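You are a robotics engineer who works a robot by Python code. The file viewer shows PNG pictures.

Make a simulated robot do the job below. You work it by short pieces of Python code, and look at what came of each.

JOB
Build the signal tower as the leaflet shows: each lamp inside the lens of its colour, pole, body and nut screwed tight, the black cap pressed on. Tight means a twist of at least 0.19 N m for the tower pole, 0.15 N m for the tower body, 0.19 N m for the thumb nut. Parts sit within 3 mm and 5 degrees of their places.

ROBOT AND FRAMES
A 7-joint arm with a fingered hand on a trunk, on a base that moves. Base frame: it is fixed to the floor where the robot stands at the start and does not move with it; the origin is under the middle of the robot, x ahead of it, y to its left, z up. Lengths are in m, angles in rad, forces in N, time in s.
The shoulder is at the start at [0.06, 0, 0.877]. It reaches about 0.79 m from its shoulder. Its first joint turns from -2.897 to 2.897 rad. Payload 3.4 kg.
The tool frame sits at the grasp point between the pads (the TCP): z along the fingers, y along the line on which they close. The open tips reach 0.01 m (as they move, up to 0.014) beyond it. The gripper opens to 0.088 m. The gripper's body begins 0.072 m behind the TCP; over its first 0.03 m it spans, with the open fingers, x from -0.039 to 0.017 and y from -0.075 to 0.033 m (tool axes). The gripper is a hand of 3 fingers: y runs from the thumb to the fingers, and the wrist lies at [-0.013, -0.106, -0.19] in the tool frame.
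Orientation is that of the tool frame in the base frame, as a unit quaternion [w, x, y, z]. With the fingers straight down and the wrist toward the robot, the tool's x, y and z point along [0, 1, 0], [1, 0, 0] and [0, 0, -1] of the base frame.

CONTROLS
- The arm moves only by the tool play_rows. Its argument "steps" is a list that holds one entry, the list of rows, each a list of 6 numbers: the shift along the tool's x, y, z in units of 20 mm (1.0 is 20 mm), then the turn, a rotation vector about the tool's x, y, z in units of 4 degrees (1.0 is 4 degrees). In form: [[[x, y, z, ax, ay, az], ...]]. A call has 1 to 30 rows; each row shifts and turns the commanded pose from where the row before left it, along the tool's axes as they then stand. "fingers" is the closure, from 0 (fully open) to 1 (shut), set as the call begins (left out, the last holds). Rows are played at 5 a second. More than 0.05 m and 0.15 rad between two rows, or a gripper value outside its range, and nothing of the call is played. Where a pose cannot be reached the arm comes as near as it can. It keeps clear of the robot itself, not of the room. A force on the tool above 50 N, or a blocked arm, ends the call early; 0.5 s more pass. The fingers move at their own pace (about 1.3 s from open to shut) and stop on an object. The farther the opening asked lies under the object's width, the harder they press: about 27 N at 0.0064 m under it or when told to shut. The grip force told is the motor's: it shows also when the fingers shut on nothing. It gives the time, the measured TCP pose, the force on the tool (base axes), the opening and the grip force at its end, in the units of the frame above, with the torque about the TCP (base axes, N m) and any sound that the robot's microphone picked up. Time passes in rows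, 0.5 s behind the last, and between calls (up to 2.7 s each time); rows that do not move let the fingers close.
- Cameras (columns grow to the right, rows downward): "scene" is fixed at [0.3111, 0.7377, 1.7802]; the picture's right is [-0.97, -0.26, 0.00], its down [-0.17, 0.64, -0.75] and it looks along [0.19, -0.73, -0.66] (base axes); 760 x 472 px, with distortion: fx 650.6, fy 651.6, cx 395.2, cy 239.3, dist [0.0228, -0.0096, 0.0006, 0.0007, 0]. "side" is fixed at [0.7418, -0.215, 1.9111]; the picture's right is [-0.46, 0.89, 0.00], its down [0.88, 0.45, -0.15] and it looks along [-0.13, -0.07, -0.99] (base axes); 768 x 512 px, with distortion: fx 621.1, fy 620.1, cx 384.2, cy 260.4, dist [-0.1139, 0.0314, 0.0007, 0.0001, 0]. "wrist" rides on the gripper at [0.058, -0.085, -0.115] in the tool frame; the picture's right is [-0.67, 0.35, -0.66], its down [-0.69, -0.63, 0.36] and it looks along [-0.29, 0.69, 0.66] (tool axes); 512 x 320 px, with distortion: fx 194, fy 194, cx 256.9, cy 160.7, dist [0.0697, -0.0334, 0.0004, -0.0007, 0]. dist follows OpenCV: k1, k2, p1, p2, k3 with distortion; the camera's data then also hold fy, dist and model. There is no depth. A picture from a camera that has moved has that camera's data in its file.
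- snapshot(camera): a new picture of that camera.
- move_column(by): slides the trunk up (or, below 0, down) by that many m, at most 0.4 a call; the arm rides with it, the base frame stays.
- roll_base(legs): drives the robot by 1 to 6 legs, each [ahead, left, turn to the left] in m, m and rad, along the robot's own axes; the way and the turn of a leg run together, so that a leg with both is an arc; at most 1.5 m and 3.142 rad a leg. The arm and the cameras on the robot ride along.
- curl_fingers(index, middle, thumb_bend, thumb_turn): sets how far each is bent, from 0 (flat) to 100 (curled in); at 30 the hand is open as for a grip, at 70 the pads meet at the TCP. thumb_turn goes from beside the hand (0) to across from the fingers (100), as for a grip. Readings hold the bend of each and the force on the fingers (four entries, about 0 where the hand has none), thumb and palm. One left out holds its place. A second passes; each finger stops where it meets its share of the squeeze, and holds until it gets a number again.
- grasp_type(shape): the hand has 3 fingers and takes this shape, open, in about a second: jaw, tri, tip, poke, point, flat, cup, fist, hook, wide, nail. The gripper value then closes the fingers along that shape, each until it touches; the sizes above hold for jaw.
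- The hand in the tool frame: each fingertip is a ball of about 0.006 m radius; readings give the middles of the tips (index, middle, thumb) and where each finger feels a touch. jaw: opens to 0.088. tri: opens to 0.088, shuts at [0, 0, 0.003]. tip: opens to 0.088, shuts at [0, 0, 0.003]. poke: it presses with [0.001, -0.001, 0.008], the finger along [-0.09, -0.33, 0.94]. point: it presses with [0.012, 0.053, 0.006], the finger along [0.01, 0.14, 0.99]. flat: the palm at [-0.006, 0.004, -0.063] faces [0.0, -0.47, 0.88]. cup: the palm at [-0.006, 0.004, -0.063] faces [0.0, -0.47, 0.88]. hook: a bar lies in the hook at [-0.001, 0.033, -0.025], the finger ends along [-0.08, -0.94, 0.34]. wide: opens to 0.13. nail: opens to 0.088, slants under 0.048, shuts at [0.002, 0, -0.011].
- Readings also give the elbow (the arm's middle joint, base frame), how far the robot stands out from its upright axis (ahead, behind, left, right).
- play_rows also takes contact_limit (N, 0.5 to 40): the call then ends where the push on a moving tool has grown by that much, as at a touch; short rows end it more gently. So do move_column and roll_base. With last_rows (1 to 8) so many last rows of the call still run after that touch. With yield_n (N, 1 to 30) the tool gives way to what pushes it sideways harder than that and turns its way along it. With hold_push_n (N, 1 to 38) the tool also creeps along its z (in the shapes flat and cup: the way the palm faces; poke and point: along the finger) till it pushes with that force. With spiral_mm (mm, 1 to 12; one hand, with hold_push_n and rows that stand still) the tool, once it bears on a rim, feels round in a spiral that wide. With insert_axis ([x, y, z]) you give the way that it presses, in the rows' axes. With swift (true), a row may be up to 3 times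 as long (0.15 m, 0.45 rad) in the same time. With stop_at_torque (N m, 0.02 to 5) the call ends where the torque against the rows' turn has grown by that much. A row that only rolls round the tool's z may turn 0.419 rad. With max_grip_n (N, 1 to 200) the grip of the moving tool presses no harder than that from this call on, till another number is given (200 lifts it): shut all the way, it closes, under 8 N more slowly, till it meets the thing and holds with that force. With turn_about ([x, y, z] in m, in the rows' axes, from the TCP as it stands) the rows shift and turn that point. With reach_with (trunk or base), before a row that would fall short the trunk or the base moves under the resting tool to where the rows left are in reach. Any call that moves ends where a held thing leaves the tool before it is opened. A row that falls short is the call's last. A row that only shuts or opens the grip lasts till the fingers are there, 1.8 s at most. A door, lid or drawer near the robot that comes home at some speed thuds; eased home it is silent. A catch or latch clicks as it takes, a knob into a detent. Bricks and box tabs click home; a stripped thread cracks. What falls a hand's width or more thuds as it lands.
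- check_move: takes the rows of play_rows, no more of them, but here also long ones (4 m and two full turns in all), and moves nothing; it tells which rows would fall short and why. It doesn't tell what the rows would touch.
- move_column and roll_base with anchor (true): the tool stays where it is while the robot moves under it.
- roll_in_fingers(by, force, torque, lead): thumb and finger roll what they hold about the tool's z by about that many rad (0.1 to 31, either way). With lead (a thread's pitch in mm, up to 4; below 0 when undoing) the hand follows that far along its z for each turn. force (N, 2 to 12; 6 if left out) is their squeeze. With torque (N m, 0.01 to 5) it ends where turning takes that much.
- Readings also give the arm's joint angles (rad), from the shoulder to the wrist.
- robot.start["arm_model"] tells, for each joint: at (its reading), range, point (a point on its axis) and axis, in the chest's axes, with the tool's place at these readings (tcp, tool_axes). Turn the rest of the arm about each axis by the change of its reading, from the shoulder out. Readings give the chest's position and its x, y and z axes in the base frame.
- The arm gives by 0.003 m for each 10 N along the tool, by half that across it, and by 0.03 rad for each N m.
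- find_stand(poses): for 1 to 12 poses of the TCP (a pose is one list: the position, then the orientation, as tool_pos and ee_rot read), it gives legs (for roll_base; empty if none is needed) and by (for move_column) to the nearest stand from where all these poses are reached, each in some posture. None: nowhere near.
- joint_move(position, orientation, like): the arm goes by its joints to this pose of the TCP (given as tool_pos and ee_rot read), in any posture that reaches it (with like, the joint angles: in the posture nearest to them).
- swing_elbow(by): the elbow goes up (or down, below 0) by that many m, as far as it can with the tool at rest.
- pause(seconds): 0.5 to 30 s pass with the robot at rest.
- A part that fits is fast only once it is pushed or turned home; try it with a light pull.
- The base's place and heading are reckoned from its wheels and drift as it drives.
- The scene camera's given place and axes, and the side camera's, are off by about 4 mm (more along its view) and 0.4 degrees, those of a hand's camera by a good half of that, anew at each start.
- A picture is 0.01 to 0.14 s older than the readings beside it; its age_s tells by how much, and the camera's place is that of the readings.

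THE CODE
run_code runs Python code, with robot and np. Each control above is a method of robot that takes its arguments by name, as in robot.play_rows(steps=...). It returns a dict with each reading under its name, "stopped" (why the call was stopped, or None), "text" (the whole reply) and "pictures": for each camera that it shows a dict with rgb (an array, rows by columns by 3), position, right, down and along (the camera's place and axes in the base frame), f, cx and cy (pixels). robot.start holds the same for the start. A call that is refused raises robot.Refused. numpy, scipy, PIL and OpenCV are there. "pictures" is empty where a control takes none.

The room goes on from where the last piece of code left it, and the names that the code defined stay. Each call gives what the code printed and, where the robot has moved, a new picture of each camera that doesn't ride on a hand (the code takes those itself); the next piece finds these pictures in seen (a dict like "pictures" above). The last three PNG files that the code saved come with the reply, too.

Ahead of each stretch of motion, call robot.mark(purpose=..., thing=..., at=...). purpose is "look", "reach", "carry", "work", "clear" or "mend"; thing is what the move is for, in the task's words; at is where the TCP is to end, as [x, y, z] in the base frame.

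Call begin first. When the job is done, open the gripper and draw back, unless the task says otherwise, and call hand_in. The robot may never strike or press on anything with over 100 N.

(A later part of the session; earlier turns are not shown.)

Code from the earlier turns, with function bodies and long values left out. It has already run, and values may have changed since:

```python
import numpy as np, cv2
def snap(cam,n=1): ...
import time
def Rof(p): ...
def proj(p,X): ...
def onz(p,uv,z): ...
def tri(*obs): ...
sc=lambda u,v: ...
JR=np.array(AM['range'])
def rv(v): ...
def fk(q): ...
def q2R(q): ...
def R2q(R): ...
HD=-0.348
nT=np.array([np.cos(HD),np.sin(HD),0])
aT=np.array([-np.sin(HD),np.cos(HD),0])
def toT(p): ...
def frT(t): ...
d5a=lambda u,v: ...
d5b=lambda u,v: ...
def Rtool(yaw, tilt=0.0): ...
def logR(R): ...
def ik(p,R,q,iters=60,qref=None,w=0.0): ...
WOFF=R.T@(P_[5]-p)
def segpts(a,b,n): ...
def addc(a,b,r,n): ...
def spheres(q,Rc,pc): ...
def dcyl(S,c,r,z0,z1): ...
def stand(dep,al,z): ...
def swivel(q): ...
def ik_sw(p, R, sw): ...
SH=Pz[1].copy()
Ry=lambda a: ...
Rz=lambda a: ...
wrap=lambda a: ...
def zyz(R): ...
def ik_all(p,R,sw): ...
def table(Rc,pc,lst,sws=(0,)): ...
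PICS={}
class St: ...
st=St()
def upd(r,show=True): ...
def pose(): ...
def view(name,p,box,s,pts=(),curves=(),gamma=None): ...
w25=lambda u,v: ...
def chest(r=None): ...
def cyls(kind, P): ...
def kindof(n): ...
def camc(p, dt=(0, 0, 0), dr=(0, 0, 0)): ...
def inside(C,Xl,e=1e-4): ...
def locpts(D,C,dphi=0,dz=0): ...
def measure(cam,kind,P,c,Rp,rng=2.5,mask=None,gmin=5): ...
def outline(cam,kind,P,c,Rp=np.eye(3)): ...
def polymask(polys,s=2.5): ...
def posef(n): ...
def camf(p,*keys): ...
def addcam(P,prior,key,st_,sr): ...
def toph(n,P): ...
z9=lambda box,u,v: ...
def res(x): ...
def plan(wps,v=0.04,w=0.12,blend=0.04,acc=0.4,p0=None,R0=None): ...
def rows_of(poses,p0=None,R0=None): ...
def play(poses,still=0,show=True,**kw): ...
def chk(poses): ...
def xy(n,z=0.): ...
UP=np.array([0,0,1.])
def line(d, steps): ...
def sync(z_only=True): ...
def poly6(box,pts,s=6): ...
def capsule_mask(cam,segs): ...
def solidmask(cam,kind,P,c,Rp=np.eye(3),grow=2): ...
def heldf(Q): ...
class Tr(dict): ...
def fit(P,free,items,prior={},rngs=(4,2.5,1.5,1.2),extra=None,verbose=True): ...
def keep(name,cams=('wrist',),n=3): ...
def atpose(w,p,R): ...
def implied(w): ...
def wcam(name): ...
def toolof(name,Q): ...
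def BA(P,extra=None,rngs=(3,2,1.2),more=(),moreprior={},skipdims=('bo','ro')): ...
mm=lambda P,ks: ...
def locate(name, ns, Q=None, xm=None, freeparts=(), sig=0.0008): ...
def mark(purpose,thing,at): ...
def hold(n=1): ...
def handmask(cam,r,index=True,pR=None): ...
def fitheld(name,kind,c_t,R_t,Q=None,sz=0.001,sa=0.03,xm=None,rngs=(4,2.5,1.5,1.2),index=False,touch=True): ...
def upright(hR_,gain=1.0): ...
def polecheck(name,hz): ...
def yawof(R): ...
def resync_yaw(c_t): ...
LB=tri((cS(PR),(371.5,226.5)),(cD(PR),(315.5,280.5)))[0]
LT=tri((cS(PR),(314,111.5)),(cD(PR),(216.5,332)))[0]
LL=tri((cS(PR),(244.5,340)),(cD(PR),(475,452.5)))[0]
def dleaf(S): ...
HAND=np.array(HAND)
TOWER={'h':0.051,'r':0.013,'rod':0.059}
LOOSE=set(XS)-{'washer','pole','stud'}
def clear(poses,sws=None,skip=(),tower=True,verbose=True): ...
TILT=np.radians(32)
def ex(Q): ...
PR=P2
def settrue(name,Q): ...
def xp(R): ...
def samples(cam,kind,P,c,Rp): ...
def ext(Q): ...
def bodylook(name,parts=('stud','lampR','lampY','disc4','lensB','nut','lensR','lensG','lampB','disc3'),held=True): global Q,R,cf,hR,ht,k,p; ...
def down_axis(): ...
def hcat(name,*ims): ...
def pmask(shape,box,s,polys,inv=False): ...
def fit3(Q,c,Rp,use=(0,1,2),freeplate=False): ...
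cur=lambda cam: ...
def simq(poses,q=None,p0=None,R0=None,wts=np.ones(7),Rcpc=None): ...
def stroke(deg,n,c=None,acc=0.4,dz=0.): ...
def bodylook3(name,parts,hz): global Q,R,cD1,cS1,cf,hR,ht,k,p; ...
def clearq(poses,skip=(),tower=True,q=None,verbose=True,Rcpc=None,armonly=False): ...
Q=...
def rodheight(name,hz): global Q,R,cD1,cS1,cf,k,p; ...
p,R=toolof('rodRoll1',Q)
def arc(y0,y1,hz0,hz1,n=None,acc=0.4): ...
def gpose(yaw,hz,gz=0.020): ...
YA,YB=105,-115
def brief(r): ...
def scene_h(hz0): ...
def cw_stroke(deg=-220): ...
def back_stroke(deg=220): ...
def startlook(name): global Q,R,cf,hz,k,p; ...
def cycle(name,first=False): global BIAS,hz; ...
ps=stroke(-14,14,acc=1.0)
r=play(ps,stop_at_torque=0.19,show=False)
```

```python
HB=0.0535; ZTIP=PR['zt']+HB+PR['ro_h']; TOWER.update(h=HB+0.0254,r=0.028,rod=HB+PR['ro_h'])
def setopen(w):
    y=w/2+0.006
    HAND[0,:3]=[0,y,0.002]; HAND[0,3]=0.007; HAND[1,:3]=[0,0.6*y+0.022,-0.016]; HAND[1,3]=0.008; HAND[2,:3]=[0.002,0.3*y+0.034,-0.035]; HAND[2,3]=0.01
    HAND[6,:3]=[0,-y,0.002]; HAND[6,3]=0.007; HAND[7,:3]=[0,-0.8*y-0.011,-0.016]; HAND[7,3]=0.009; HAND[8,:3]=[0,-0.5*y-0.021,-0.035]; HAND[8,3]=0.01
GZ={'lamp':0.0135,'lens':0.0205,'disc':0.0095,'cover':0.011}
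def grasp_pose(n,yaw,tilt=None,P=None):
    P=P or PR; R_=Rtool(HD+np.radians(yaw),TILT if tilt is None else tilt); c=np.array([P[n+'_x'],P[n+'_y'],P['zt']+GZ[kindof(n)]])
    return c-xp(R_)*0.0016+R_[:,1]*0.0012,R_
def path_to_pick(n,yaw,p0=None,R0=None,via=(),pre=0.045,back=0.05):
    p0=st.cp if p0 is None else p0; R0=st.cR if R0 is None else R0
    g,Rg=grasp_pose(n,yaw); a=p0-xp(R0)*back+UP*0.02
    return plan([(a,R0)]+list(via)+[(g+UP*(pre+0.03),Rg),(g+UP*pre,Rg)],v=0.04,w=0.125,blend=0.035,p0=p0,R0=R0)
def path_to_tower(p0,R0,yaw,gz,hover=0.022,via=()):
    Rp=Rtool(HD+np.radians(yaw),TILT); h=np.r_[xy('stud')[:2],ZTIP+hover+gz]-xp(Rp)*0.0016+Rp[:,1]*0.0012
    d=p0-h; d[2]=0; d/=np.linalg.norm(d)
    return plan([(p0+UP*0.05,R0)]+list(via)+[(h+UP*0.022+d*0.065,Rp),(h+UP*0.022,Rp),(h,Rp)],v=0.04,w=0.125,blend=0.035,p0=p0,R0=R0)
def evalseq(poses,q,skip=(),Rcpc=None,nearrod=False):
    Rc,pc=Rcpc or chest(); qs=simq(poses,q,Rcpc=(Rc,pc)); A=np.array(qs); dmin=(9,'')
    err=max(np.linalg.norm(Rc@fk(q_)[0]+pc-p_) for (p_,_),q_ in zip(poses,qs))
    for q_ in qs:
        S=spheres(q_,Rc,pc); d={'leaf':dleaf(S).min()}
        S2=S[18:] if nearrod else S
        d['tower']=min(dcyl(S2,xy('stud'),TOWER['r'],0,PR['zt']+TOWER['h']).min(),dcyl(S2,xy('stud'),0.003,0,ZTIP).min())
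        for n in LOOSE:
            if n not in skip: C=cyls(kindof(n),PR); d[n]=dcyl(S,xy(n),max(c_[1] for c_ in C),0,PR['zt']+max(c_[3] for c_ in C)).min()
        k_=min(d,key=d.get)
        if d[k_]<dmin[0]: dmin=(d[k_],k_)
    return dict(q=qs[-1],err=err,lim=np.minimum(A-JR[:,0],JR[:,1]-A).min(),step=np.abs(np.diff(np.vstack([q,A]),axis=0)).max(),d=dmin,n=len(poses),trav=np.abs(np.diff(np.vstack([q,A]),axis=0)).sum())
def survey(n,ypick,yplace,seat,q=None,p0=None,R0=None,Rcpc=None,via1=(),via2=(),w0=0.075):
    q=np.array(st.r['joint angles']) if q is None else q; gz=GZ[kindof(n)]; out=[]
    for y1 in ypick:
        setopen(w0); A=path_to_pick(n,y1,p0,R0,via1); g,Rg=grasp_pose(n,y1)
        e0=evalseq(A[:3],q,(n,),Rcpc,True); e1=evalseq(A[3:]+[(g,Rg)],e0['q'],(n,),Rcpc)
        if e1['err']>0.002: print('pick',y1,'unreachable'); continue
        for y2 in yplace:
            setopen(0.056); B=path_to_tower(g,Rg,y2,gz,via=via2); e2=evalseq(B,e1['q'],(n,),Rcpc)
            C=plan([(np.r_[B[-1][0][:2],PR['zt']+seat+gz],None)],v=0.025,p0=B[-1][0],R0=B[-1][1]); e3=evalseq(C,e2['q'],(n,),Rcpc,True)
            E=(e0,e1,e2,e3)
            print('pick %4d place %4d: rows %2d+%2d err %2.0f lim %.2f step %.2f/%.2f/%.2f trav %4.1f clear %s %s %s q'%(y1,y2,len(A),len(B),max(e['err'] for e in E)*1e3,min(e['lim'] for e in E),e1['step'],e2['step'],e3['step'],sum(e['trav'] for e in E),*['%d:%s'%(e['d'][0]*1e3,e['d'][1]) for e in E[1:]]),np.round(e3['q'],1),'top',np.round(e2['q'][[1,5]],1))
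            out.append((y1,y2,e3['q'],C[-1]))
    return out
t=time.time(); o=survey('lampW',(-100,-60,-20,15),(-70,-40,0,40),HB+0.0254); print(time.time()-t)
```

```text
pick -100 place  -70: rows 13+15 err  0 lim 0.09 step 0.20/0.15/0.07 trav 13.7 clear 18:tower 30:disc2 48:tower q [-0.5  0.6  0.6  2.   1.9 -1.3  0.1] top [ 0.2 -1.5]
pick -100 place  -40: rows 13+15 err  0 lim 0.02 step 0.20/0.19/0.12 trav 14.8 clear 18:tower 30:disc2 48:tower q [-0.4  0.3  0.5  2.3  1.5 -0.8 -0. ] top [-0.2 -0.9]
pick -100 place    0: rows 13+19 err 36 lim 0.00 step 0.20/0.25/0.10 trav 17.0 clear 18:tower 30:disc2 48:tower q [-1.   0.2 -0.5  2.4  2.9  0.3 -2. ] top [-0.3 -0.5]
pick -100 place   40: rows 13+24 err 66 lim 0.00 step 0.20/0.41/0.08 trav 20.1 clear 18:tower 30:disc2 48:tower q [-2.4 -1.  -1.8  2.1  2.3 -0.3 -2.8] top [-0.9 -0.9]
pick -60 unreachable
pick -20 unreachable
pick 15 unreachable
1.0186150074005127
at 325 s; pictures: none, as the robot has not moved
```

```python
def shoulderT(Rcpc=None):
    Rc,pc=Rcpc or chest(); return toT(Rc@SH+pc)
def moved(dep,al):
    Rc,pc=chest(); s=shoulderT(); return (Rc,pc+(dep-s[0])*nT+(al-s[1])*aT)
print(shoulderT())
ret=plan([(st.cp-xp(st.cR)*0.055+UP*0.03,None)],v=0.02); qr=simq(ret)[-1]
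for dep,al in [(-0.245,0.13),(-0.235,0.05)]:
    RP=moved(dep,al); d=RP[1]-chest()[1]; print('=== stand',dep,al)
    p1=ret[-1][0]+d
    for y1 in (-40,-10,20):
        g,Rg=grasp_pose('lampW',y1); A=plan([(g+UP*0.08,Rg),(g,Rg)],p0=p1,R0=st.cR,w=0.125); e=evalseq(A,qr,('lampW',),RP)
        print(y1,len(A),'err %.0f lim %.2f step %.2f'%(e['err']*1e3,e['lim'],e['step']),np.round(e['q'],2),e['d'])
        for y2 in (-20,10,40,70):
            B=path_to_tower(g,Rg,y2,0.0135); e2=evalseq(B,e['q'],('lampW',),RP); C=plan([(np.r_[B[-1][0][:2],0.875],None)],v=0.025,p0=B[-1][0],R0=B[-1][1]); e3=evalseq(C,e2['q'],(),RP,True)
            print('     ',y2,len(B),'err %.0f lim %.2f step %.2f %.2f'%(max(e2['err'],e3['err'])*1e3,min(e2['lim'],e3['lim']),e2['step'],e3['step']),np.round(e2['q'],1),np.round(e3['q'],1))
```

```text
[-0.1866  0.2116  1.0326]
=== stand -0.245 0.13
-40 12 err 0 lim 0.00 step 0.52 [ 0.43  0.53  0.27  2.4   0.01 -0.59  0.61] (np.float64(0.03444771049288243), 'cover')
      -20 15 err 0 lim 0.10 step 0.81 0.10 [ 1.2 -0.9  1.3  1.7  1.   0.8  0.7] [ 1.3 -0.9  2.   2.   1.6  0.2  0.2]
      10 15 err 1 lim 0.00 step 0.79 0.09 [ 1.4 -0.8  1.4  1.7 -1.7 -1.   3. ] [ 1.5 -1.   1.9  2.  -1.  -0.8  2.4]
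      40 16 err 0 lim 0.00 step 0.56 0.06 [ 0.1  0.4  0.8  1.4 -2.8 -0.8  3. ] [ 0.1  0.8  0.8  1.7 -2.7 -0.3  2.6]
      70 20 err 0 lim 0.00 step 0.45 0.07 [-0.1  0.8  0.7  0.8 -2.9 -1.4  2.7] [-0.   1.   0.7  1.2 -2.8 -0.9  2.3]
-10 14 err 28 lim 0.00 step 0.67 [ 0.63  0.61  0.26  2.2  -1.16 -0.51  1.15] (np.float64(0.024516830626886164), 'cover')
      -20 15 err 22 lim 0.00 step 0.47 0.19 [ 1.4 -1.4  1.   1.7 -1.6 -1.3  3. ] [ 1.4 -0.9  2.   2.  -1.5 -0.2  3. ]
      10 15 err 17 lim 0.00 step 0.36 0.35 [-0.3  0.1  0.3  1.7 -2.9 -0.5  3. ] [-1.1  0.5 -0.5  2.  -1.1 -0.3  1.9]
      40 15 err 0 lim 0.05 step 0.21 0.06 [-0.   0.4  0.6  1.4 -2.7 -0.9  2.9] [ 0.1  0.8  0.7  1.7 -2.5 -0.3  2.4]
      70 16 err 0 lim 0.17 step 0.24 0.07 [-0.2  0.7  0.5  0.8 -2.7 -1.4  2.6] [-0.1  1.   0.5  1.2 -2.6 -0.9  2.2]
20 18 err 44 lim 0.00 step 0.64 [ 0.54  0.75  0.12  1.86 -1.96 -0.81  1.55] (np.float64(0.029576157374895683), 'cover')
      -20 15 err 22 lim 0.00 step 0.50 0.19 [ 1.4 -1.4  1.   1.7 -1.6 -1.3  3. ] [ 1.4 -0.9  2.   2.  -1.5 -0.2  3. ]
      10 15 err 18 lim 0.00 step 0.24 0.34 [-0.5  0.1  0.1  1.7 -2.9 -0.5  3. ] [-1.2  0.6 -0.6  2.  -1.1 -0.4  2. ]
      40 15 err 0 lim 0.11 step 0.12 0.07 [-0.2  0.3  0.4  1.4 -2.5 -0.9  2.9] [-0.   0.7  0.6  1.7 -2.3 -0.4  2.3]
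      70 15 err 0 lim 0.30 step 0.21 0.07 [-0.3  0.7  0.3  0.8 -2.6 -1.4  2.6] [-0.2  0.9  0.4  1.2 -2.5 -1.   2.1]
=== stand -0.235 0.05
-40 10 err 0 lim 0.05 step 0.42 [ 0.21  0.53  0.36  2.44  0.4  -0.68  0.47] (np.float64(0.03443682827438098), 'cover')
      -20 15 err 0 lim 0.09 step 0.36 0.09 [-0.5  0.4  0.6  1.4  2.2 -1.  -1.2] [-0.7  0.7  0.4  1.7  1.6 -0.7 -0.4]
      10 15 err 48 lim 0.00 step 1.06 0.16 [-0.3  0.3  0.7  1.5  2.7 -0.6 -2.1] [-0.9  0.6 -0.1  1.8  2.4  0.1 -1.5]
      40 16 err 1 lim 0.00 step 1.08 0.08 [-0.6  0.5  0.   1.2 -2.5 -0.9  3. ] [-0.4  0.8  0.3  1.5 -2.2 -0.4  2.4]
      70 20 err 3 lim 0.09 step 0.49 0.18 [-0.4  1.2  1.6  0.2 -0.8  1.5 -0.2] [-0.   1.6  1.5  1.  -0.9  1.  -0.2]
-10 14 err 5 lim 0.00 step 0.58 [ 0.49  0.58  0.37  2.32 -0.66 -0.49  0.81] (np.float64(0.02454700240783917), 'cover')
      -20 15 err 0 lim 0.17 step 0.76 0.08 [-0.5  0.4  0.7  1.4 -1.   1.   2. ] [-0.6  0.7  0.4  1.7 -1.6  0.7  2.7]
      10 15 err 20 lim 0.00 step 0.46 0.42 [-1.3  0.4 -0.7  1.4 -2.7 -0.6  3. ] [-1.7  1.1 -1.2  1.8 -1.1 -0.7  2.7]
      40 15 err 1 lim 0.00 step 0.36 0.08 [-0.6  0.5  0.   1.2 -2.5 -0.9  3. ] [-0.4  0.8  0.3  1.5 -2.2 -0.4  2.4]
      70 16 err 3 lim 0.00 step 0.39 0.18 [-0.5  1.1  0.5  0.2 -2.9 -1.5  2.8] [-0.3  1.1  0.6  1.  -2.8 -0.9  2.4]
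20 18 err 19 lim 0.00 step 0.57 [ 0.59  0.71  0.38  2.03 -1.85 -0.57  1.48] (np.float64(0.02957358517720953), 'cover')
      -20 15 err 33 lim 0.00 step 0.56 0.07 [ 1.5 -1.4  1.   1.4 -1.6 -1.3  3. ] [ 1.2 -1.5  1.6  1.7 -1.6 -0.7  3. ]
      10 15 err 22 lim 0.00 step 0.41 0.40 [-1.5  0.4 -0.9  1.4 -2.5 -0.6  3. ] [-1.7  1.1 -1.2  1.8 -1.1 -0.7  2.7]
      40 15 err 1 lim 0.00 step 0.27 0.08 [-0.6  0.5  0.   1.2 -2.5 -0.9  3. ] [-0.4  0.8  0.3  1.5 -2.2 -0.4  2.4]
      70 15 err 3 lim 0.10 step 0.36 0.18 [-0.5  1.1  0.4  0.2 -2.8 -1.5  2.8] [-0.3  1.1  0.5  1.  -2.7 -0.9  2.4]
at 325 s; pictures: none, as the robot has not moved
```

```python
LEN=0.0267; RIM=0.0072; STAGE=LEN+RIM
def seats():
    s={}; sh=HB+PR['bo_h']
    for i,c_ in enumerate('WBGYR'):
        s['lamp'+c_]=sh+0.0027+i*STAGE; s['lens'+c_]=sh+i*STAGE; s['top%d'%i]=sh+i*STAGE+LEN-0.0028
    return s
SE=seats(); print({k_:round(v,4) for k_,v in SE.items()})
def movedz(dep,al,z):
    Rc,pc=moved(dep,al); return Rc,pc+UP*(z-shoulderT()[2])
def cost(E):
    c=0
    for e in E:
        c+=e['trav']*0.5+e['n']*0.15+ (1000 if e['err']>0.002 else 0)+40*max(0,0.3-e['lim'])+30*max(0,e['step']-0.22)+400*max(0,0.025-e['d'][0])
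    return c
def fmt(e): return 'n%d lim %.2f st %.2f %d:%s'%(e['n'],e['lim'],e['step'],e['d'][0]*1e3,e['d'][1])
def beam(seq,states,RP,W=4,yp=range(-90,121,20),yq=range(-60,121,20),first_free=False,verbose=True):
    # states: (cost,q,p,R,history)
    global LOOSE
    L0=set(LOOSE); T0=dict(TOWER)
    try:
        for si,(n,seat) in enumerate(seq):
            gz=GZ[kindof(n)]; mid=[]
            for c0,q,p0,R0,h in states:
                for y1 in yp:
                    g,Rg=grasp_pose(n,y1); Lw=np.linalg.norm(RP[0].T@(g+Rg@WOFF-RP[1])-SH)
                    if Lw>0.566 or Lw<0.27: continue
                    setopen(0.075 if kindof(n)!='lamp' else 0.05)
                    if first_free and si==0:
                        for sw in (-60,-30,30,60):
                            for q_ in ik_all(RP[0].T@(g-RP[1]),RP[0].T@Rg,np.radians(sw)):
                                if q_[1]>0 and q_[5]>0:
                                    e=evalseq([(g,Rg)],q_,(n,),RP); mid.append((c0+cost([e])+0.02*abs(y1-yawof(R0)),q_,g,Rg,h+[(n,'pick',y1,sw,fmt(e),np.round(q_,2))]))
                        continue
                    A=path_to_pick(n,y1,p0,R0)
                    if len(A)>30: continue
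                    e0=evalseq(A[:3],q,(n,),RP,True); e1=evalseq(A[3:]+[(g,Rg)],e0['q'],(n,),RP)
                    if e1['err']<0.002: mid.append((c0+cost([e0,e1]),e1['q'],g,Rg,h+[(n,'pick',y1,fmt(e1),np.round(e1['q'],1))]))
            mid=sorted(mid,key=lambda s:s[0])[:2*W]; out=[]
            for c0,q,g,Rg,h in mid:
                for y2 in yq:
                    setopen(0.056); B=path_to_tower(g,Rg,y2,gz); Lw=np.linalg.norm(RP[0].T@(B[-1][0]+0.02*UP+B[-1][1]@WOFF-RP[1])-SH)
                    if len(B)>30 or Lw>0.566: continue
                    e2=evalseq(B,q,(n,),RP)
                    if e2['err']>0.002: continue
                    C=plan([(np.r_[B[-1][0][:2],PR['zt']+seat+gz],None)],v=0.03,p0=B[-1][0],R0=B[-1][1]); e3=evalseq(C,e2['q'],(n,),RP,True)
                    out.append((c0+cost([e2,e3]),e3['q'],C[-1][0],C[-1][1],h+[(n,'place',y2,fmt(e2),fmt(e3),np.round(e3['q'],1))]))
            out=sorted(out,key=lambda s:s[0]); states=[]; seen_={}
            for s_ in out:
                key=s_[4][-1][2]
                if seen_.get(key,0)<2: states.append(s_); seen_[key]=seen_.get(key,0)+1
                if len(states)>=W: break
            if not states: print('dead at',n); return []
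            LOOSE=LOOSE-{n}; TOWER['h']=max(TOWER['h'],seat+toph(n,PR))
    finally:
        LOOSE=L0; TOWER.update(T0)
    if verbose:
        print('cost %.1f'%states[0][0])
        for x in states[0][4]: print('   ',*x)
    return states
seq1=[('lampW',SE['lampW']),('lensW',SE['lensW']),('disc1',SE['top0'])]
t=time.time()
for stn in [(-0.245,0.13,1.03),(-0.245,0.13,0.95),(-0.22,0.21,0.95),(-0.1866,0.2116,1.03)]:
    print('===',stn); beam(seq1,[(0,None,st.cp,st.cR,[])],movedz(*stn),first_free=True)
print(time.time()-t)
```

```text
{'lampW': 0.079, 'lensW': 0.0763, 'top0': 0.1002, 'lampB': 0.1129, 'lensB': 0.1102, 'top1': 0.1341, 'lampG': 0.1468, 'lensG': 0.1441, 'top2': 0.168, 'lampY': 0.1807, 'lensY': 0.178, 'top3': 0.2019, 'lampR': 0.2146, 'lensR': 0.2119, 'top4': 0.2358}
=== (-0.245, 0.13, 1.03)
cost 29.3
    lampW pick 10 -60 n1 lim 0.58 st 0.00 33:lensY [ 1.39  1.22  1.12  1.99 -0.58  0.33 -0.22]
    lampW place 40 n15 lim 0.50 st 0.17 38:tower n9 lim 0.85 st 0.08 48:tower [ 0.3  1.   1.1  1.7 -0.5  0.3  0.2]
    lensW pick 10 n9 lim 0.74 st 0.10 34:leaf [ 0.7  1.3  1.   1.3 -0.5  0.4 -0. ]
    lensW place 40 n14 lim 0.78 st 0.08 43:tower n10 lim 0.85 st 0.07 48:tower [ 0.3  1.   1.1  1.7 -0.5  0.3  0.2]
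    disc1 pick -30 n13 lim 0.65 st 0.18 26:leaf [ 0.4  1.4  0.6  0.7 -0.4  0.3  0.6]
    disc1 place 40 n18 lim 0.69 st 0.18 35:tower n9 lim 0.85 st 0.07 48:tower [ 0.3  1.   1.1  1.7 -0.4  0.3  0.1]
=== (-0.245, 0.13, 0.95)
cost 30.3
    lampW pick -90 60 n1 lim 0.31 st 0.00 32:disc2 [-1.51  1.07 -1.4   2.26  0.66  0.4   1.59]
    lampW place -40 n15 lim 0.31 st 0.16 33:disc2 n9 lim 0.76 st 0.10 48:tower [-2.   1.  -1.5  1.8  0.6  0.6  1.4]
    lensW pick -70 n9 lim 0.58 st 0.14 32:tower [-1.2  1.2 -1.2  1.6  0.7  0.5  1.4]
    lensW place -40 n14 lim 0.80 st 0.11 43:tower n10 lim 0.77 st 0.09 48:tower [-2.   1.  -1.5  1.8  0.6  0.6  1.4]
    disc1 pick -70 n14 lim 0.56 st 0.23 34:tower [-0.4  1.4 -1.1  0.8  0.7  0.6  1.3]
    disc1 place -40 n18 lim 0.72 st 0.16 35:tower n9 lim 0.78 st 0.09 48:tower [-2.   1.  -1.5  1.8  0.6  0.6  1.4]
=== (-0.22, 0.21, 0.95)
cost 29.5
    lampW pick -10 -60 n1 lim 0.39 st 0.00 33:cover [ 1.8   1.08  1.37  2.18 -0.84  0.36  0.28]
    lampW place 40 n15 lim 0.39 st 0.17 38:tower n9 lim 0.63 st 0.09 48:tower [ 0.8  1.   1.5  1.9 -0.6  0.5  0.2]
    lensW pick 10 n9 lim 0.79 st 0.08 34:leaf [ 1.   1.3  1.3  1.4 -0.7  0.6  0. ]
    lensW place 40 n14 lim 0.76 st 0.08 43:tower n10 lim 0.63 st 0.09 48:tower [ 0.8  0.9  1.5  1.9 -0.6  0.5  0.2]
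    disc1 pick -30 n13 lim 0.76 st 0.19 26:leaf [ 0.7  1.3  0.9  0.8 -0.7  0.5  0.5]
    disc1 place 40 n18 lim 0.79 st 0.14 35:tower n9 lim 0.65 st 0.08 48:tower [ 0.8  0.9  1.5  1.9 -0.4  0.5  0.1]
=== (-0.1866, 0.2116, 1.03)
cost 32.6
    lampW pick 10 -60 n1 lim 0.56 st 0.00 33:lensY [ 1.68  1.22  1.12  2.01 -0.41  0.51 -0.57]
    lampW place 60 n15 lim 0.46 st 0.15 38:tower n9 lim 0.69 st 0.07 48:tower [ 0.6  1.1  1.2  1.9 -0.3  0.6 -0.4]
    lensW pick 30 n9 lim 0.69 st 0.09 27:leaf [ 0.9  1.4  1.1  1.3 -0.3  0.8 -0.6]
    lensW place 60 n14 lim 0.72 st 0.08 43:tower n10 lim 0.69 st 0.06 48:tower [ 0.6  1.   1.2  1.9 -0.2  0.6 -0.4]
    disc1 pick -30 n14 lim 0.83 st 0.12 18:leaf [ 0.7  1.2  0.6  1.1 -0.1  0.2  0.1]
    disc1 place 60 n18 lim 0.81 st 0.11 35:tower n9 lim 0.69 st 0.06 48:tower [ 0.6  1.   1.2  1.9 -0.1  0.6 -0.5]
66.19629621505737
at 325 s; pictures: none, as the robot has not moved
```

```python
RP=chest(); Rc,pc=RP; setopen(0.075)
ret=plan([(st.cp-xp(st.cR)*0.055+UP*0.03,None)],v=0.025); qr=simq(ret)[-1]
g,Rg=grasp_pose('lampW',10); pre=g+UP*0.045
qg=[x for x in ik_all(Rc.T@(pre-pc),Rc.T@Rg,np.radians(-60)) if x[1]>0 and x[5]>0][0]
for s in np.linspace(0,1,11):
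    q=qr+(qg-qr)*s; pp,RR,PP,_=fk(q); S=spheres(q,Rc,pc)
    print('%.1f'%s,toT(Rc@pp+pc),'leaf %.3f'%dleaf(S).min(),'rod %.3f'%min(dcyl(S,xy('stud'),0.003,0,ZTIP).min(),dcyl(S,xy('stud'),0.028,0,0.86).min()),'low %.3f'%(S[:,2]-S[:,3]).min())
for via_t,yv in [((0.11,0.40),20),((0.13,0.39),40),((0.15,0.38),40),((0.17,0.33),30),((0.12,0.38),55)]:
    via=[(frT([via_t[0],via_t[1],0.89]),Rtool(HD+np.radians(yv),TILT))]
    A=path_to_pick('lampW',10,via=via); e0=evalseq(A[:3],np.array(st.r['joint angles']),('lampW',),RP,True); e=evalseq(A[3:]+[(g,Rg)],e0['q'],('lampW',),RP); print(via_t,yv,len(A),'err %.0f'%(e['err']*1e3),fmt(e),np.round(e['q'],2))
```

```text
0.0 [0.0898 0.473  0.884 ] leaf 0.233 rod 0.040 low 0.875
0.1 [0.1647 0.4691 0.8616] leaf 0.148 rod 0.006 low 0.848
0.2 [0.2282 0.4569 0.8478] leaf 0.079 rod -0.033 low 0.830
0.3 [0.2774 0.4368 0.842 ] leaf 0.026 rod -0.012 low 0.822
0.4 [0.3105 0.409  0.8431] leaf -0.006 rod 0.051 low 0.822
0.5 [0.3265 0.3735 0.8489] leaf -0.008 rod 0.121 low 0.829
0.6 [0.3252 0.331  0.8562] leaf 0.006 rod 0.154 low 0.839
0.7 [0.3073 0.2821 0.8614] leaf 0.030 rod 0.181 low 0.847
0.8 [0.2742 0.2279 0.8611] leaf 0.083 rod 0.220 low 0.851
0.9 [0.2275 0.169  0.8537] leaf 0.146 rod 0.274 low 0.845
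1.0 [0.1684 0.1064 0.8398] leaf 0.217 rod 0.331 low 0.831
(0.11, 0.4) 20 25 err 63 n23 lim 0.00 st 0.55 27:cover [ 0.46  0.7  -0.27  2.01 -1.76 -1.02  1.36]
(0.13, 0.39) 40 27 err 37 n25 lim 0.00 st 0.52 26:tower [ 0.65  0.68 -0.05  2.01 -1.87 -0.91  1.39]
(0.15, 0.38) 40 27 err 23 n25 lim 0.00 st 0.52 27:tower [ 0.76  0.68  0.06  2.01 -1.93 -0.86  1.42]
(0.17, 0.33) 30 25 err 35 n23 lim 0.00 st 0.56 22:tower [ 0.69  0.68 -0.02  2.01 -1.89 -0.9   1.4 ]
(0.12, 0.38) 55 29 err 54 n27 lim 0.00 st 0.52 27:tower [ 0.58  0.69 -0.13  2.01 -1.83 -0.95  1.38]
at 325 s; pictures: none, as the robot has not moved
```

```python
def resample(poses,v=0.04,w=0.135,acc=0.45):
    # retime a dense list of poses
    L=[(st.cp,st.cR)]+list(poses); ds=np.array([max(np.linalg.norm(b[0]-a[0])/v,np.linalg.norm(logR(b[1]@a[1].T))/w)+1e-9 for a,b in zip(L,L[1:])]); S=np.r_[0,np.cumsum(ds)]; n=1
    while True:
        sp=np.minimum(1,acc*np.minimum(np.arange(1,n+1),np.arange(n,0,-1)))
        if sp.sum()>=S[-1]-1e-6: break
        n+=1
    out=[]
    for s_ in np.cumsum(sp)/sp.sum()*S[-1]:
        i=min(np.searchsorted(S,s_)-1,len(ds)-1); f_=(s_-S[i])/ds[i]; a,b=L[i],L[i+1]; out.append((a[0]+(b[0]-a[0])*f_,rv(logR(b[1]@a[1].T)*f_)@a[1]))
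    return out
y0=yawof(st.cR); q0=np.array(st.r['joint angles']); res_={}
for ye,rad,ypk in [(35,0.0,30),(45,0.0,30),(45,0.03,30),(55,0.0,30),(55,0.03,30),(45,0.0,20),(55,0.0,10)]:
    D=[]
    for f_ in np.linspace(0,1,40)[1:]:
        R_=Rtool(HD+np.radians(y0+(ye-y0)*f_),TILT); D.append((np.r_[xy('stud')[:2],st.cp[2]+0.015*min(1,3*f_)]-xp(R_)*(0.0016+rad*f_**2),R_))
    g,Rg=grasp_pose('lampW',ypk); p1,R1=D[-1]
    D+=plan([(p1-xp(R1)*(0.05-rad)+UP*0.02,R1),(g+UP*0.08,Rg),(g+UP*0.045,Rg)],v=0.005,w=0.02,acc=1,p0=p1,R0=R1)
    A=hold(1)+resample(D); e=evalseq(A+[(g,Rg)],q0,('lampW',),RP,True); print(ye,rad,ypk,len(A),'err %.0f'%(e['err']*1e3),fmt(e),np.round(e['q'],2)); res_[(ye,rad,ypk)]=A
```

```text
35 0.0 30 29 err 0 n30 lim 0.14 st 0.30 29:disc2 [ 1.59  1.46  1.25  1.77 -0.64  0.93 -0.64]
45 0.0 30 30 err 0 n31 lim 0.14 st 0.31 29:disc2 [ 1.59  1.46  1.25  1.77 -0.64  0.93 -0.64]
45 0.03 30 30 err 0 n31 lim 0.11 st 0.33 29:disc2 [ 1.61  1.51  1.29  1.77 -0.71  0.96 -0.59]
55 0.0 30 32 err 0 n33 lim 0.14 st 0.30 29:disc2 [ 1.59  1.46  1.25  1.77 -0.63  0.93 -0.64]
55 0.03 30 31 err 0 n32 lim 0.11 st 0.33 29:disc2 [ 1.61  1.51  1.28  1.77 -0.7   0.95 -0.6 ]
45 0.0 20 30 err 0 n31 lim 0.14 st 0.31 29:cover [ 1.67  1.41  1.22  1.89 -0.64  0.75 -0.52]
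55 0.0 10 32 err 0 n33 lim 0.14 st 0.30 27:cover [ 1.73  1.34  1.19  2.01 -0.66  0.57 -0.39]
at 325 s; pictures: none, as the robot has not moved
```

```python
STACK=[('washer',0.008),('pole',0.0158),('rod',HB)]
def stackmask(cam,P,grow=2,skiprod=False):
    m=np.zeros((320,512),bool)
    for kind,z in STACK: m|=solidmask(cam,kind,P,xy('stud',z),grow=grow)
    return m
def leafmask(cam):
    m=np.zeros((320,512),np.uint8); a,b=LB,LT; d=LL-LB
    G=np.array([a+(b-a)*u+d*v for u in np.linspace(0,1,12) for v in np.linspace(0,1,16)]); X=G-cam['position']; dd=X@cam['along']; G=G[dd/np.linalg.norm(X,axis=1)>0.5]
    if len(G)>2: cv2.fillConvexPoly(m,cv2.convexHull(proj(cam,G).round().astype(np.int32)),1)
    return m>0
def autoloc(name,free=(),xm=None,exclude=(),sig=0.0009,use_rod=True,verbose=False):
    Q=dict(PR); pr={}; addcam(Q,pr,name,sig,0.0025); cf=wcam(name); cam=cf(Q); m0=handmask(cam,PICS[name]['r'])
    if xm is not None: m0=m0|xm
    ns=[n for n in list(LOOSE)+['stud'] if n not in exclude]; dist={n:np.linalg.norm(xy(n)-cam['position']) for n in ns}
    vis=[n for n in ns if (xy(n)-cam['position'])@cam['along']/dist[n]>0.5 and dist[n]<0.55]
    sm={n:solidmask(cam,kindof(n),Q,xy(n)) for n in vis}; tm=stackmask(cam,Q); lm=leafmask(cam); items=[]; used=[]
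    for n in vis:
        m=m0|tm
        if toT(xy(n))[0]>0.31: m=m|lm
        for o_ in vis:
            if dist[o_]<dist[n] and o_!='stud': m=m|sm[o_]
        items.append((cf,kindof(n),posef(n),m)); used.append(n)
    for n in free: pr.update({n+'_x':0.005,n+'_y':0.005})
    Q=fit(Q,list(pr),items,pr,rngs=(3.5,2.2,1.5,1.2),verbose=False)
    autoloc.q={n:(len(e),round(float(np.median(np.abs(e))),2)) for n,e in zip(used,fit.E) if len(e)}
    if verbose: print('  fit',autoloc.q)
    return Q
def show(name,Q,extra=(),fn='a.png',box=(0,0,512,320),s=2.5,parts=True):
    cam=wcam(name)(Q); view(fn,cam,box,s,curves=([outline(cam,kindof(n),Q,posef(n)(Q)[0]) for n in autoloc.q] if parts else [])+list(extra))
def prelook(n,tag='pre'):
    global Q,p,R
    name=tag+n; keep(name,n=2); Q=autoloc(name,free=[n],verbose=True); p,R=toolof(name,Q); mv=posef(n)(Q)[0]-xy(n)
    print('  %s shift mm'%n,np.round(mv*1e3,1)); good=n in autoloc.q and autoloc.q[n][0]>30 and autoloc.q[n][1]<0.45 and np.linalg.norm(mv)<0.003
    if good: PR[n+'_x'],PR[n+'_y']=Q[n+'_x'],Q[n+'_y']; settrue(name,Q)
    show(name,Q); return good
A=res_[(35,0.0,30)]
mark('reach','white lamp',grasp_pose('lampW',30)[0])
assert chk(A); r=play(A,fingers=0.15)
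print(prelook('lampW'))
s=snap('scene',4); cS2=camf(s,'scene'); Q3=dict(PR); c=xy('stud',HB); Q3.update(h_x=c[0],h_y=c[1],h_z=c[2],h_a=0,h_b=0)
Q3=fit(Q3,['h_x','h_y','h_z'],[(cS2,'rod',heldf,None)],{'h_x':0.0005,'h_y':0.00005,'h_z':0.004},rngs=(1.8,1.2,1.2)); print(heldf(Q3)[0]-xy('stud'))
d_=snap('side',4); cD2=camf(d_,'side')
hcat('b.png',view(None,cS2(PR),(360,180,416,320),8,curves=[outline(cS2(PR),'rod',PR,heldf(Q3)[0])],pts=[heldf(Q3)[0]+UP*PR['ro_h']]),view(None,cD2(PR),(418,250,480,315),16,curves=[outline(cD2(PR),'rod',PR,heldf(Q3)[0])],pts=[heldf(Q3)[0]+UP*PR['ro_h']]))
```

```text
every row is in reach
stopped: None
time_s 333.2; tool_pos [0.4773, -0.5209, 0.8404]; ee_rot [-0.211, 0.618, 0.736, 0.177]; contact_force [0.0, -0.1, -0.6]; moment [0.03, 0.01, 0.01]; grip_width 0.0753; grip_force 0.1; finger forces [0.0, 0.0, 0.0, 0.0, 0.0, 0.0]; fingertips [[0.0005, 0.0426, 0.0026], [-0.0074, -0.0037, -0.0406], [0.0007, -0.0451, 0.0031]]; joint angles [1.641, 1.41, 1.351, 1.812, -0.627, 0.988, -0.56]; elbow [0.1038, -0.5509, 1.0676]
  * joints allow a turn about the tool's z of : [3.491, -1.571]
rows 29 meas-cmd mm [-1.8  2.   0.4] mrad [-0.4  0.2 -1.7]
  fit {'lampW': (40, 0.26), 'lensW': (177, 0.37), 'lensY': (8, 0.27), 'lampR': (49, 0.17), 'cover': (15, 0.41), 'disc3': (103, 0.11), 'lensR': (124, 0.28), 'disc2': (69, 0.11), 'lensG': (165, 0.22), 'stud': (47, 0.24)}
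  lampW shift mm [ 0.  -0.2  0. ]
true-cmd [-2.7  1.2  0.9] [ 1.9  1.  -2.1]
True
n [190] med px [0.12]
[0.0001 0.     0.0545]
at 333 s; pictures: scene, side, a.png, b.png
```

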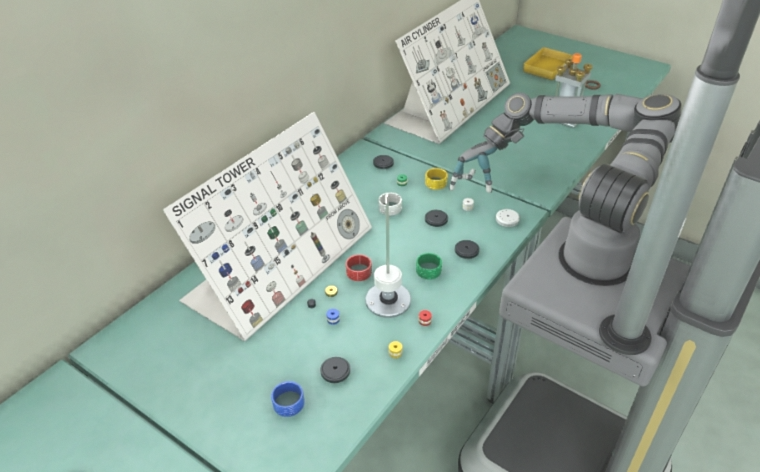

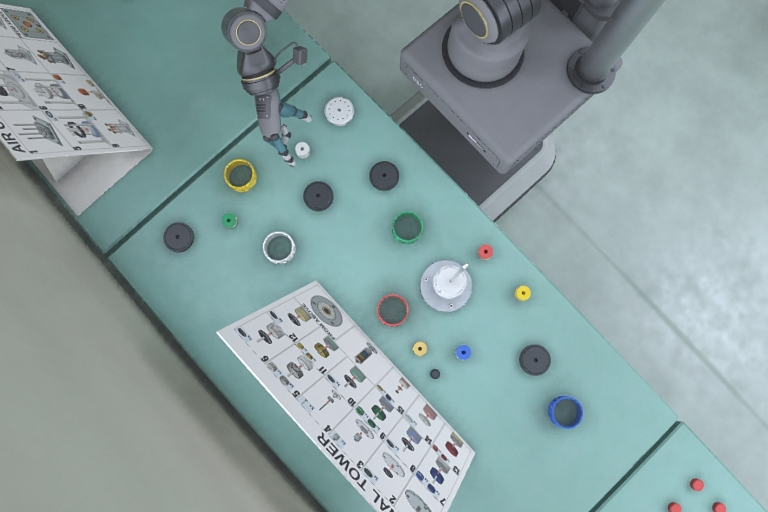

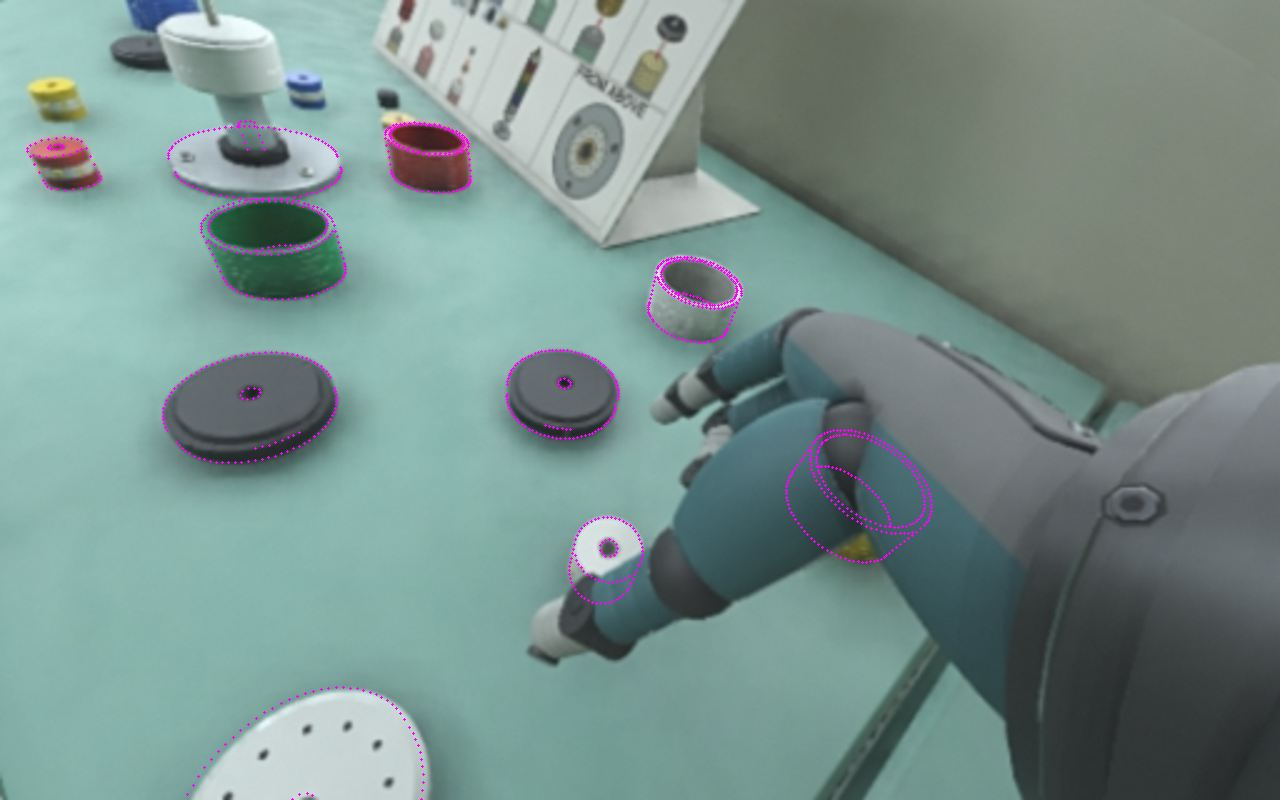

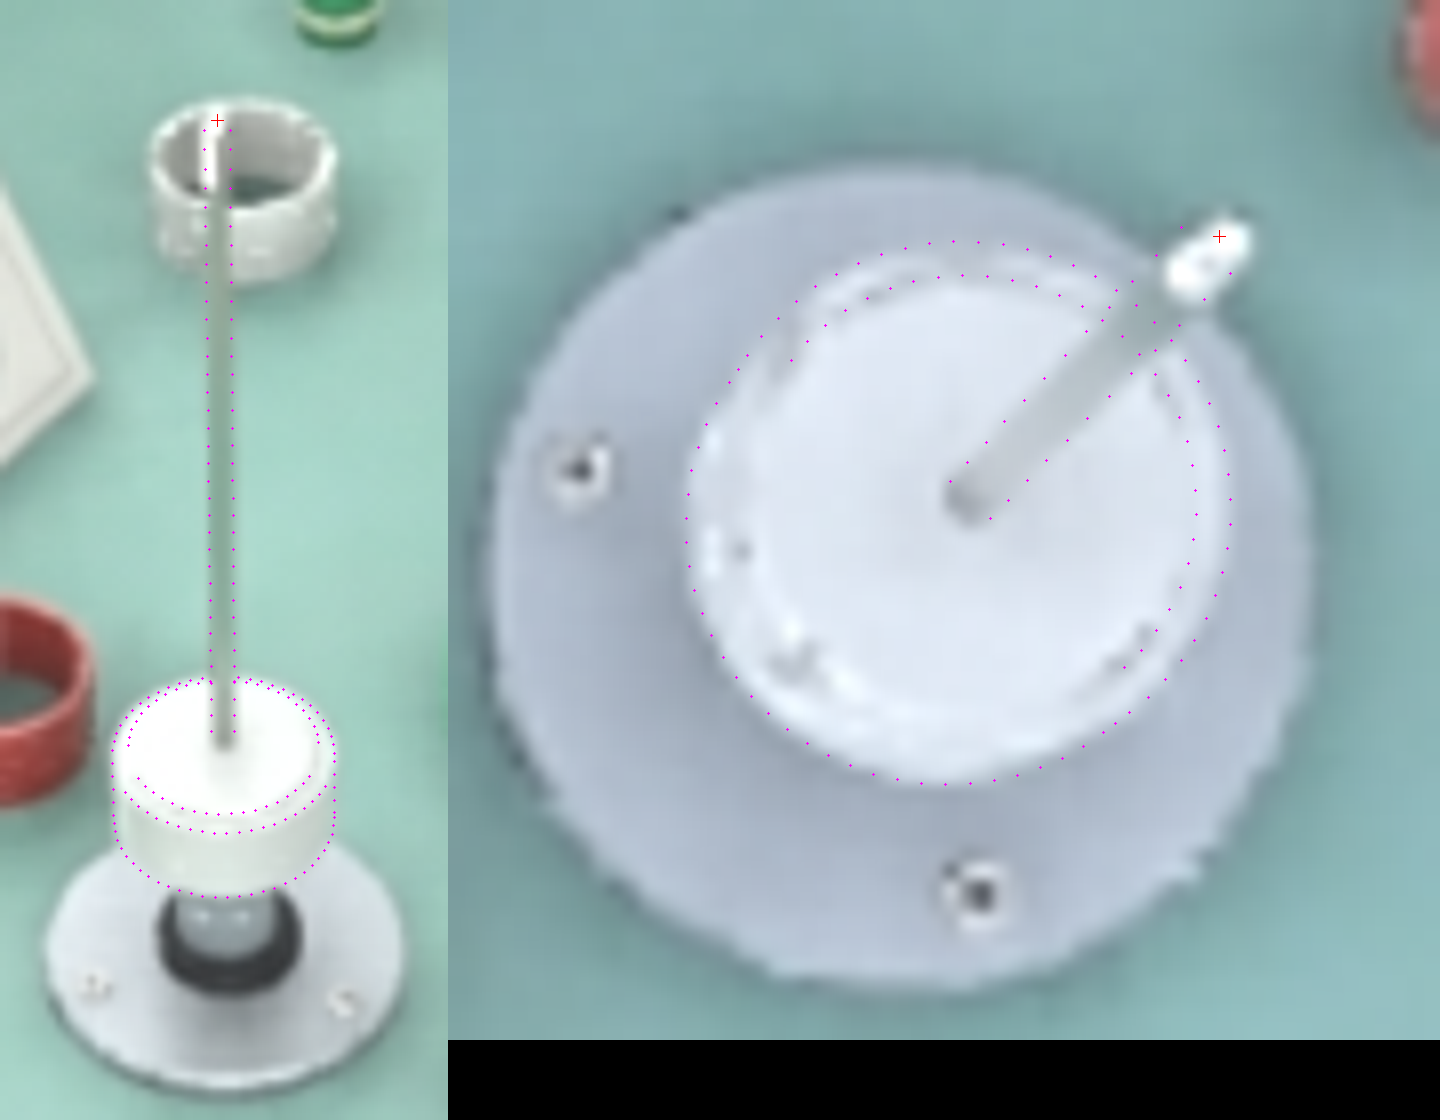

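```python
Q4=dict(PR); pr={}; its=[]
for nm in ['poleTurn2','poleTurn3']:
    addcam(Q4,pr,nm,0.0008,0.002); cfp=wcam(nm); hm=handmask(cfp(Q4),PICS[nm]['r'],False); hm2=handmask(cfp(Q4),PICS[nm]['r'])|solidmask(cfp(PR),'pole',PR,xy('stud',0.016),grow=4)
    its+=[(cfp,'pole',heldf,hm)]+[(cfp,kindof(n),posef(n),hm2|solidmask(cfp(PR),'washer',PR,xy('stud',0.008))) for n in ['stud','lampB','cap','nut','lensR','lensG','lampY','lampR','disc3']]
    its+=[(cfp,'washer',lambda Q:(np.array([Q['w_x'],Q['w_y'],Q['w_z']]),np.eye(3)),hm2)]
Q4.update(h_x=PR['stud_x'],h_y=PR['stud_y'],h_z=PR['zt']+0.016,h_a=0,h_b=0,w_x=PR['stud_x'],w_y=PR['stud_y'],w_z=PR['zt']+0.008)
pr.update(h_x=0.001,h_y=0.001,h_z=0.003,po_h=0.003,ps_h=0.003,po_r=0.001,ps_r=0.001,ba_h=0.002,w_x=0.002,w_y=0.002,w_z=0.002)
Q4=fit(Q4,list(pr),its,pr,rngs=(2,1.5,1.2))
print((heldf(Q4)[0]-xy('stud'))*1e3,mm(Q4,['po_h','ps_h','po_r','ps_r','ba_h']),(Q4['w_z']-PR['zt'])*1e3,{k_:fit.sd[k_] for k_ in ['h_z','po_h','ps_h','w_z']})
hcat('a.png',*[view(None,wcam(nm)(Q4),(195,150,285,240),9,curves=[outline(wcam(nm)(Q4),'pole',Q4,heldf(Q4)[0])]) for nm in ['poleTurn2','poleTurn3']])
cS3=camf(PICS['bodyOver']['scene'],'scene')
hcat('b.png',view(None,cS3(PR),(373,272,403,308),24,curves=[outline(cS3(PR),'pole',Q4,heldf(Q4)[0])]),view(None,cS3(PR),(373,272,403,308),24))
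view('c.png',PICS['prelampW']['wrist'],(55,0,145,85),12)
```

```text
n [133, 55, 0, 0, 0, 143, 261, 62, 6, 24, 68, 103, 58, 99, 44, 68, 121, 227, 0, 0, 17, 49] med px [0.13, 0.25, None, None, None, 0.24, 0.23, 0.14, 0.66, 0.19, 0.07, 0.15, 0.21, 0.16, 0.14, 0.2, 0.17, 0.27, None, None, 0.19, 0.13]
[-0.165  -0.1151 15.6723] {'po_h': 34.8, 'ps_h': 44.0, 'po_r': 12.5, 'ps_r': 4.8, 'ba_h': 7.5} 7.7362365032424 {'h_z': 0.24, 'po_h': 0.25, 'ps_h': 0.32, 'w_z': 0.21}
at 333 s; pictures: a.png, b.png, c.png
```

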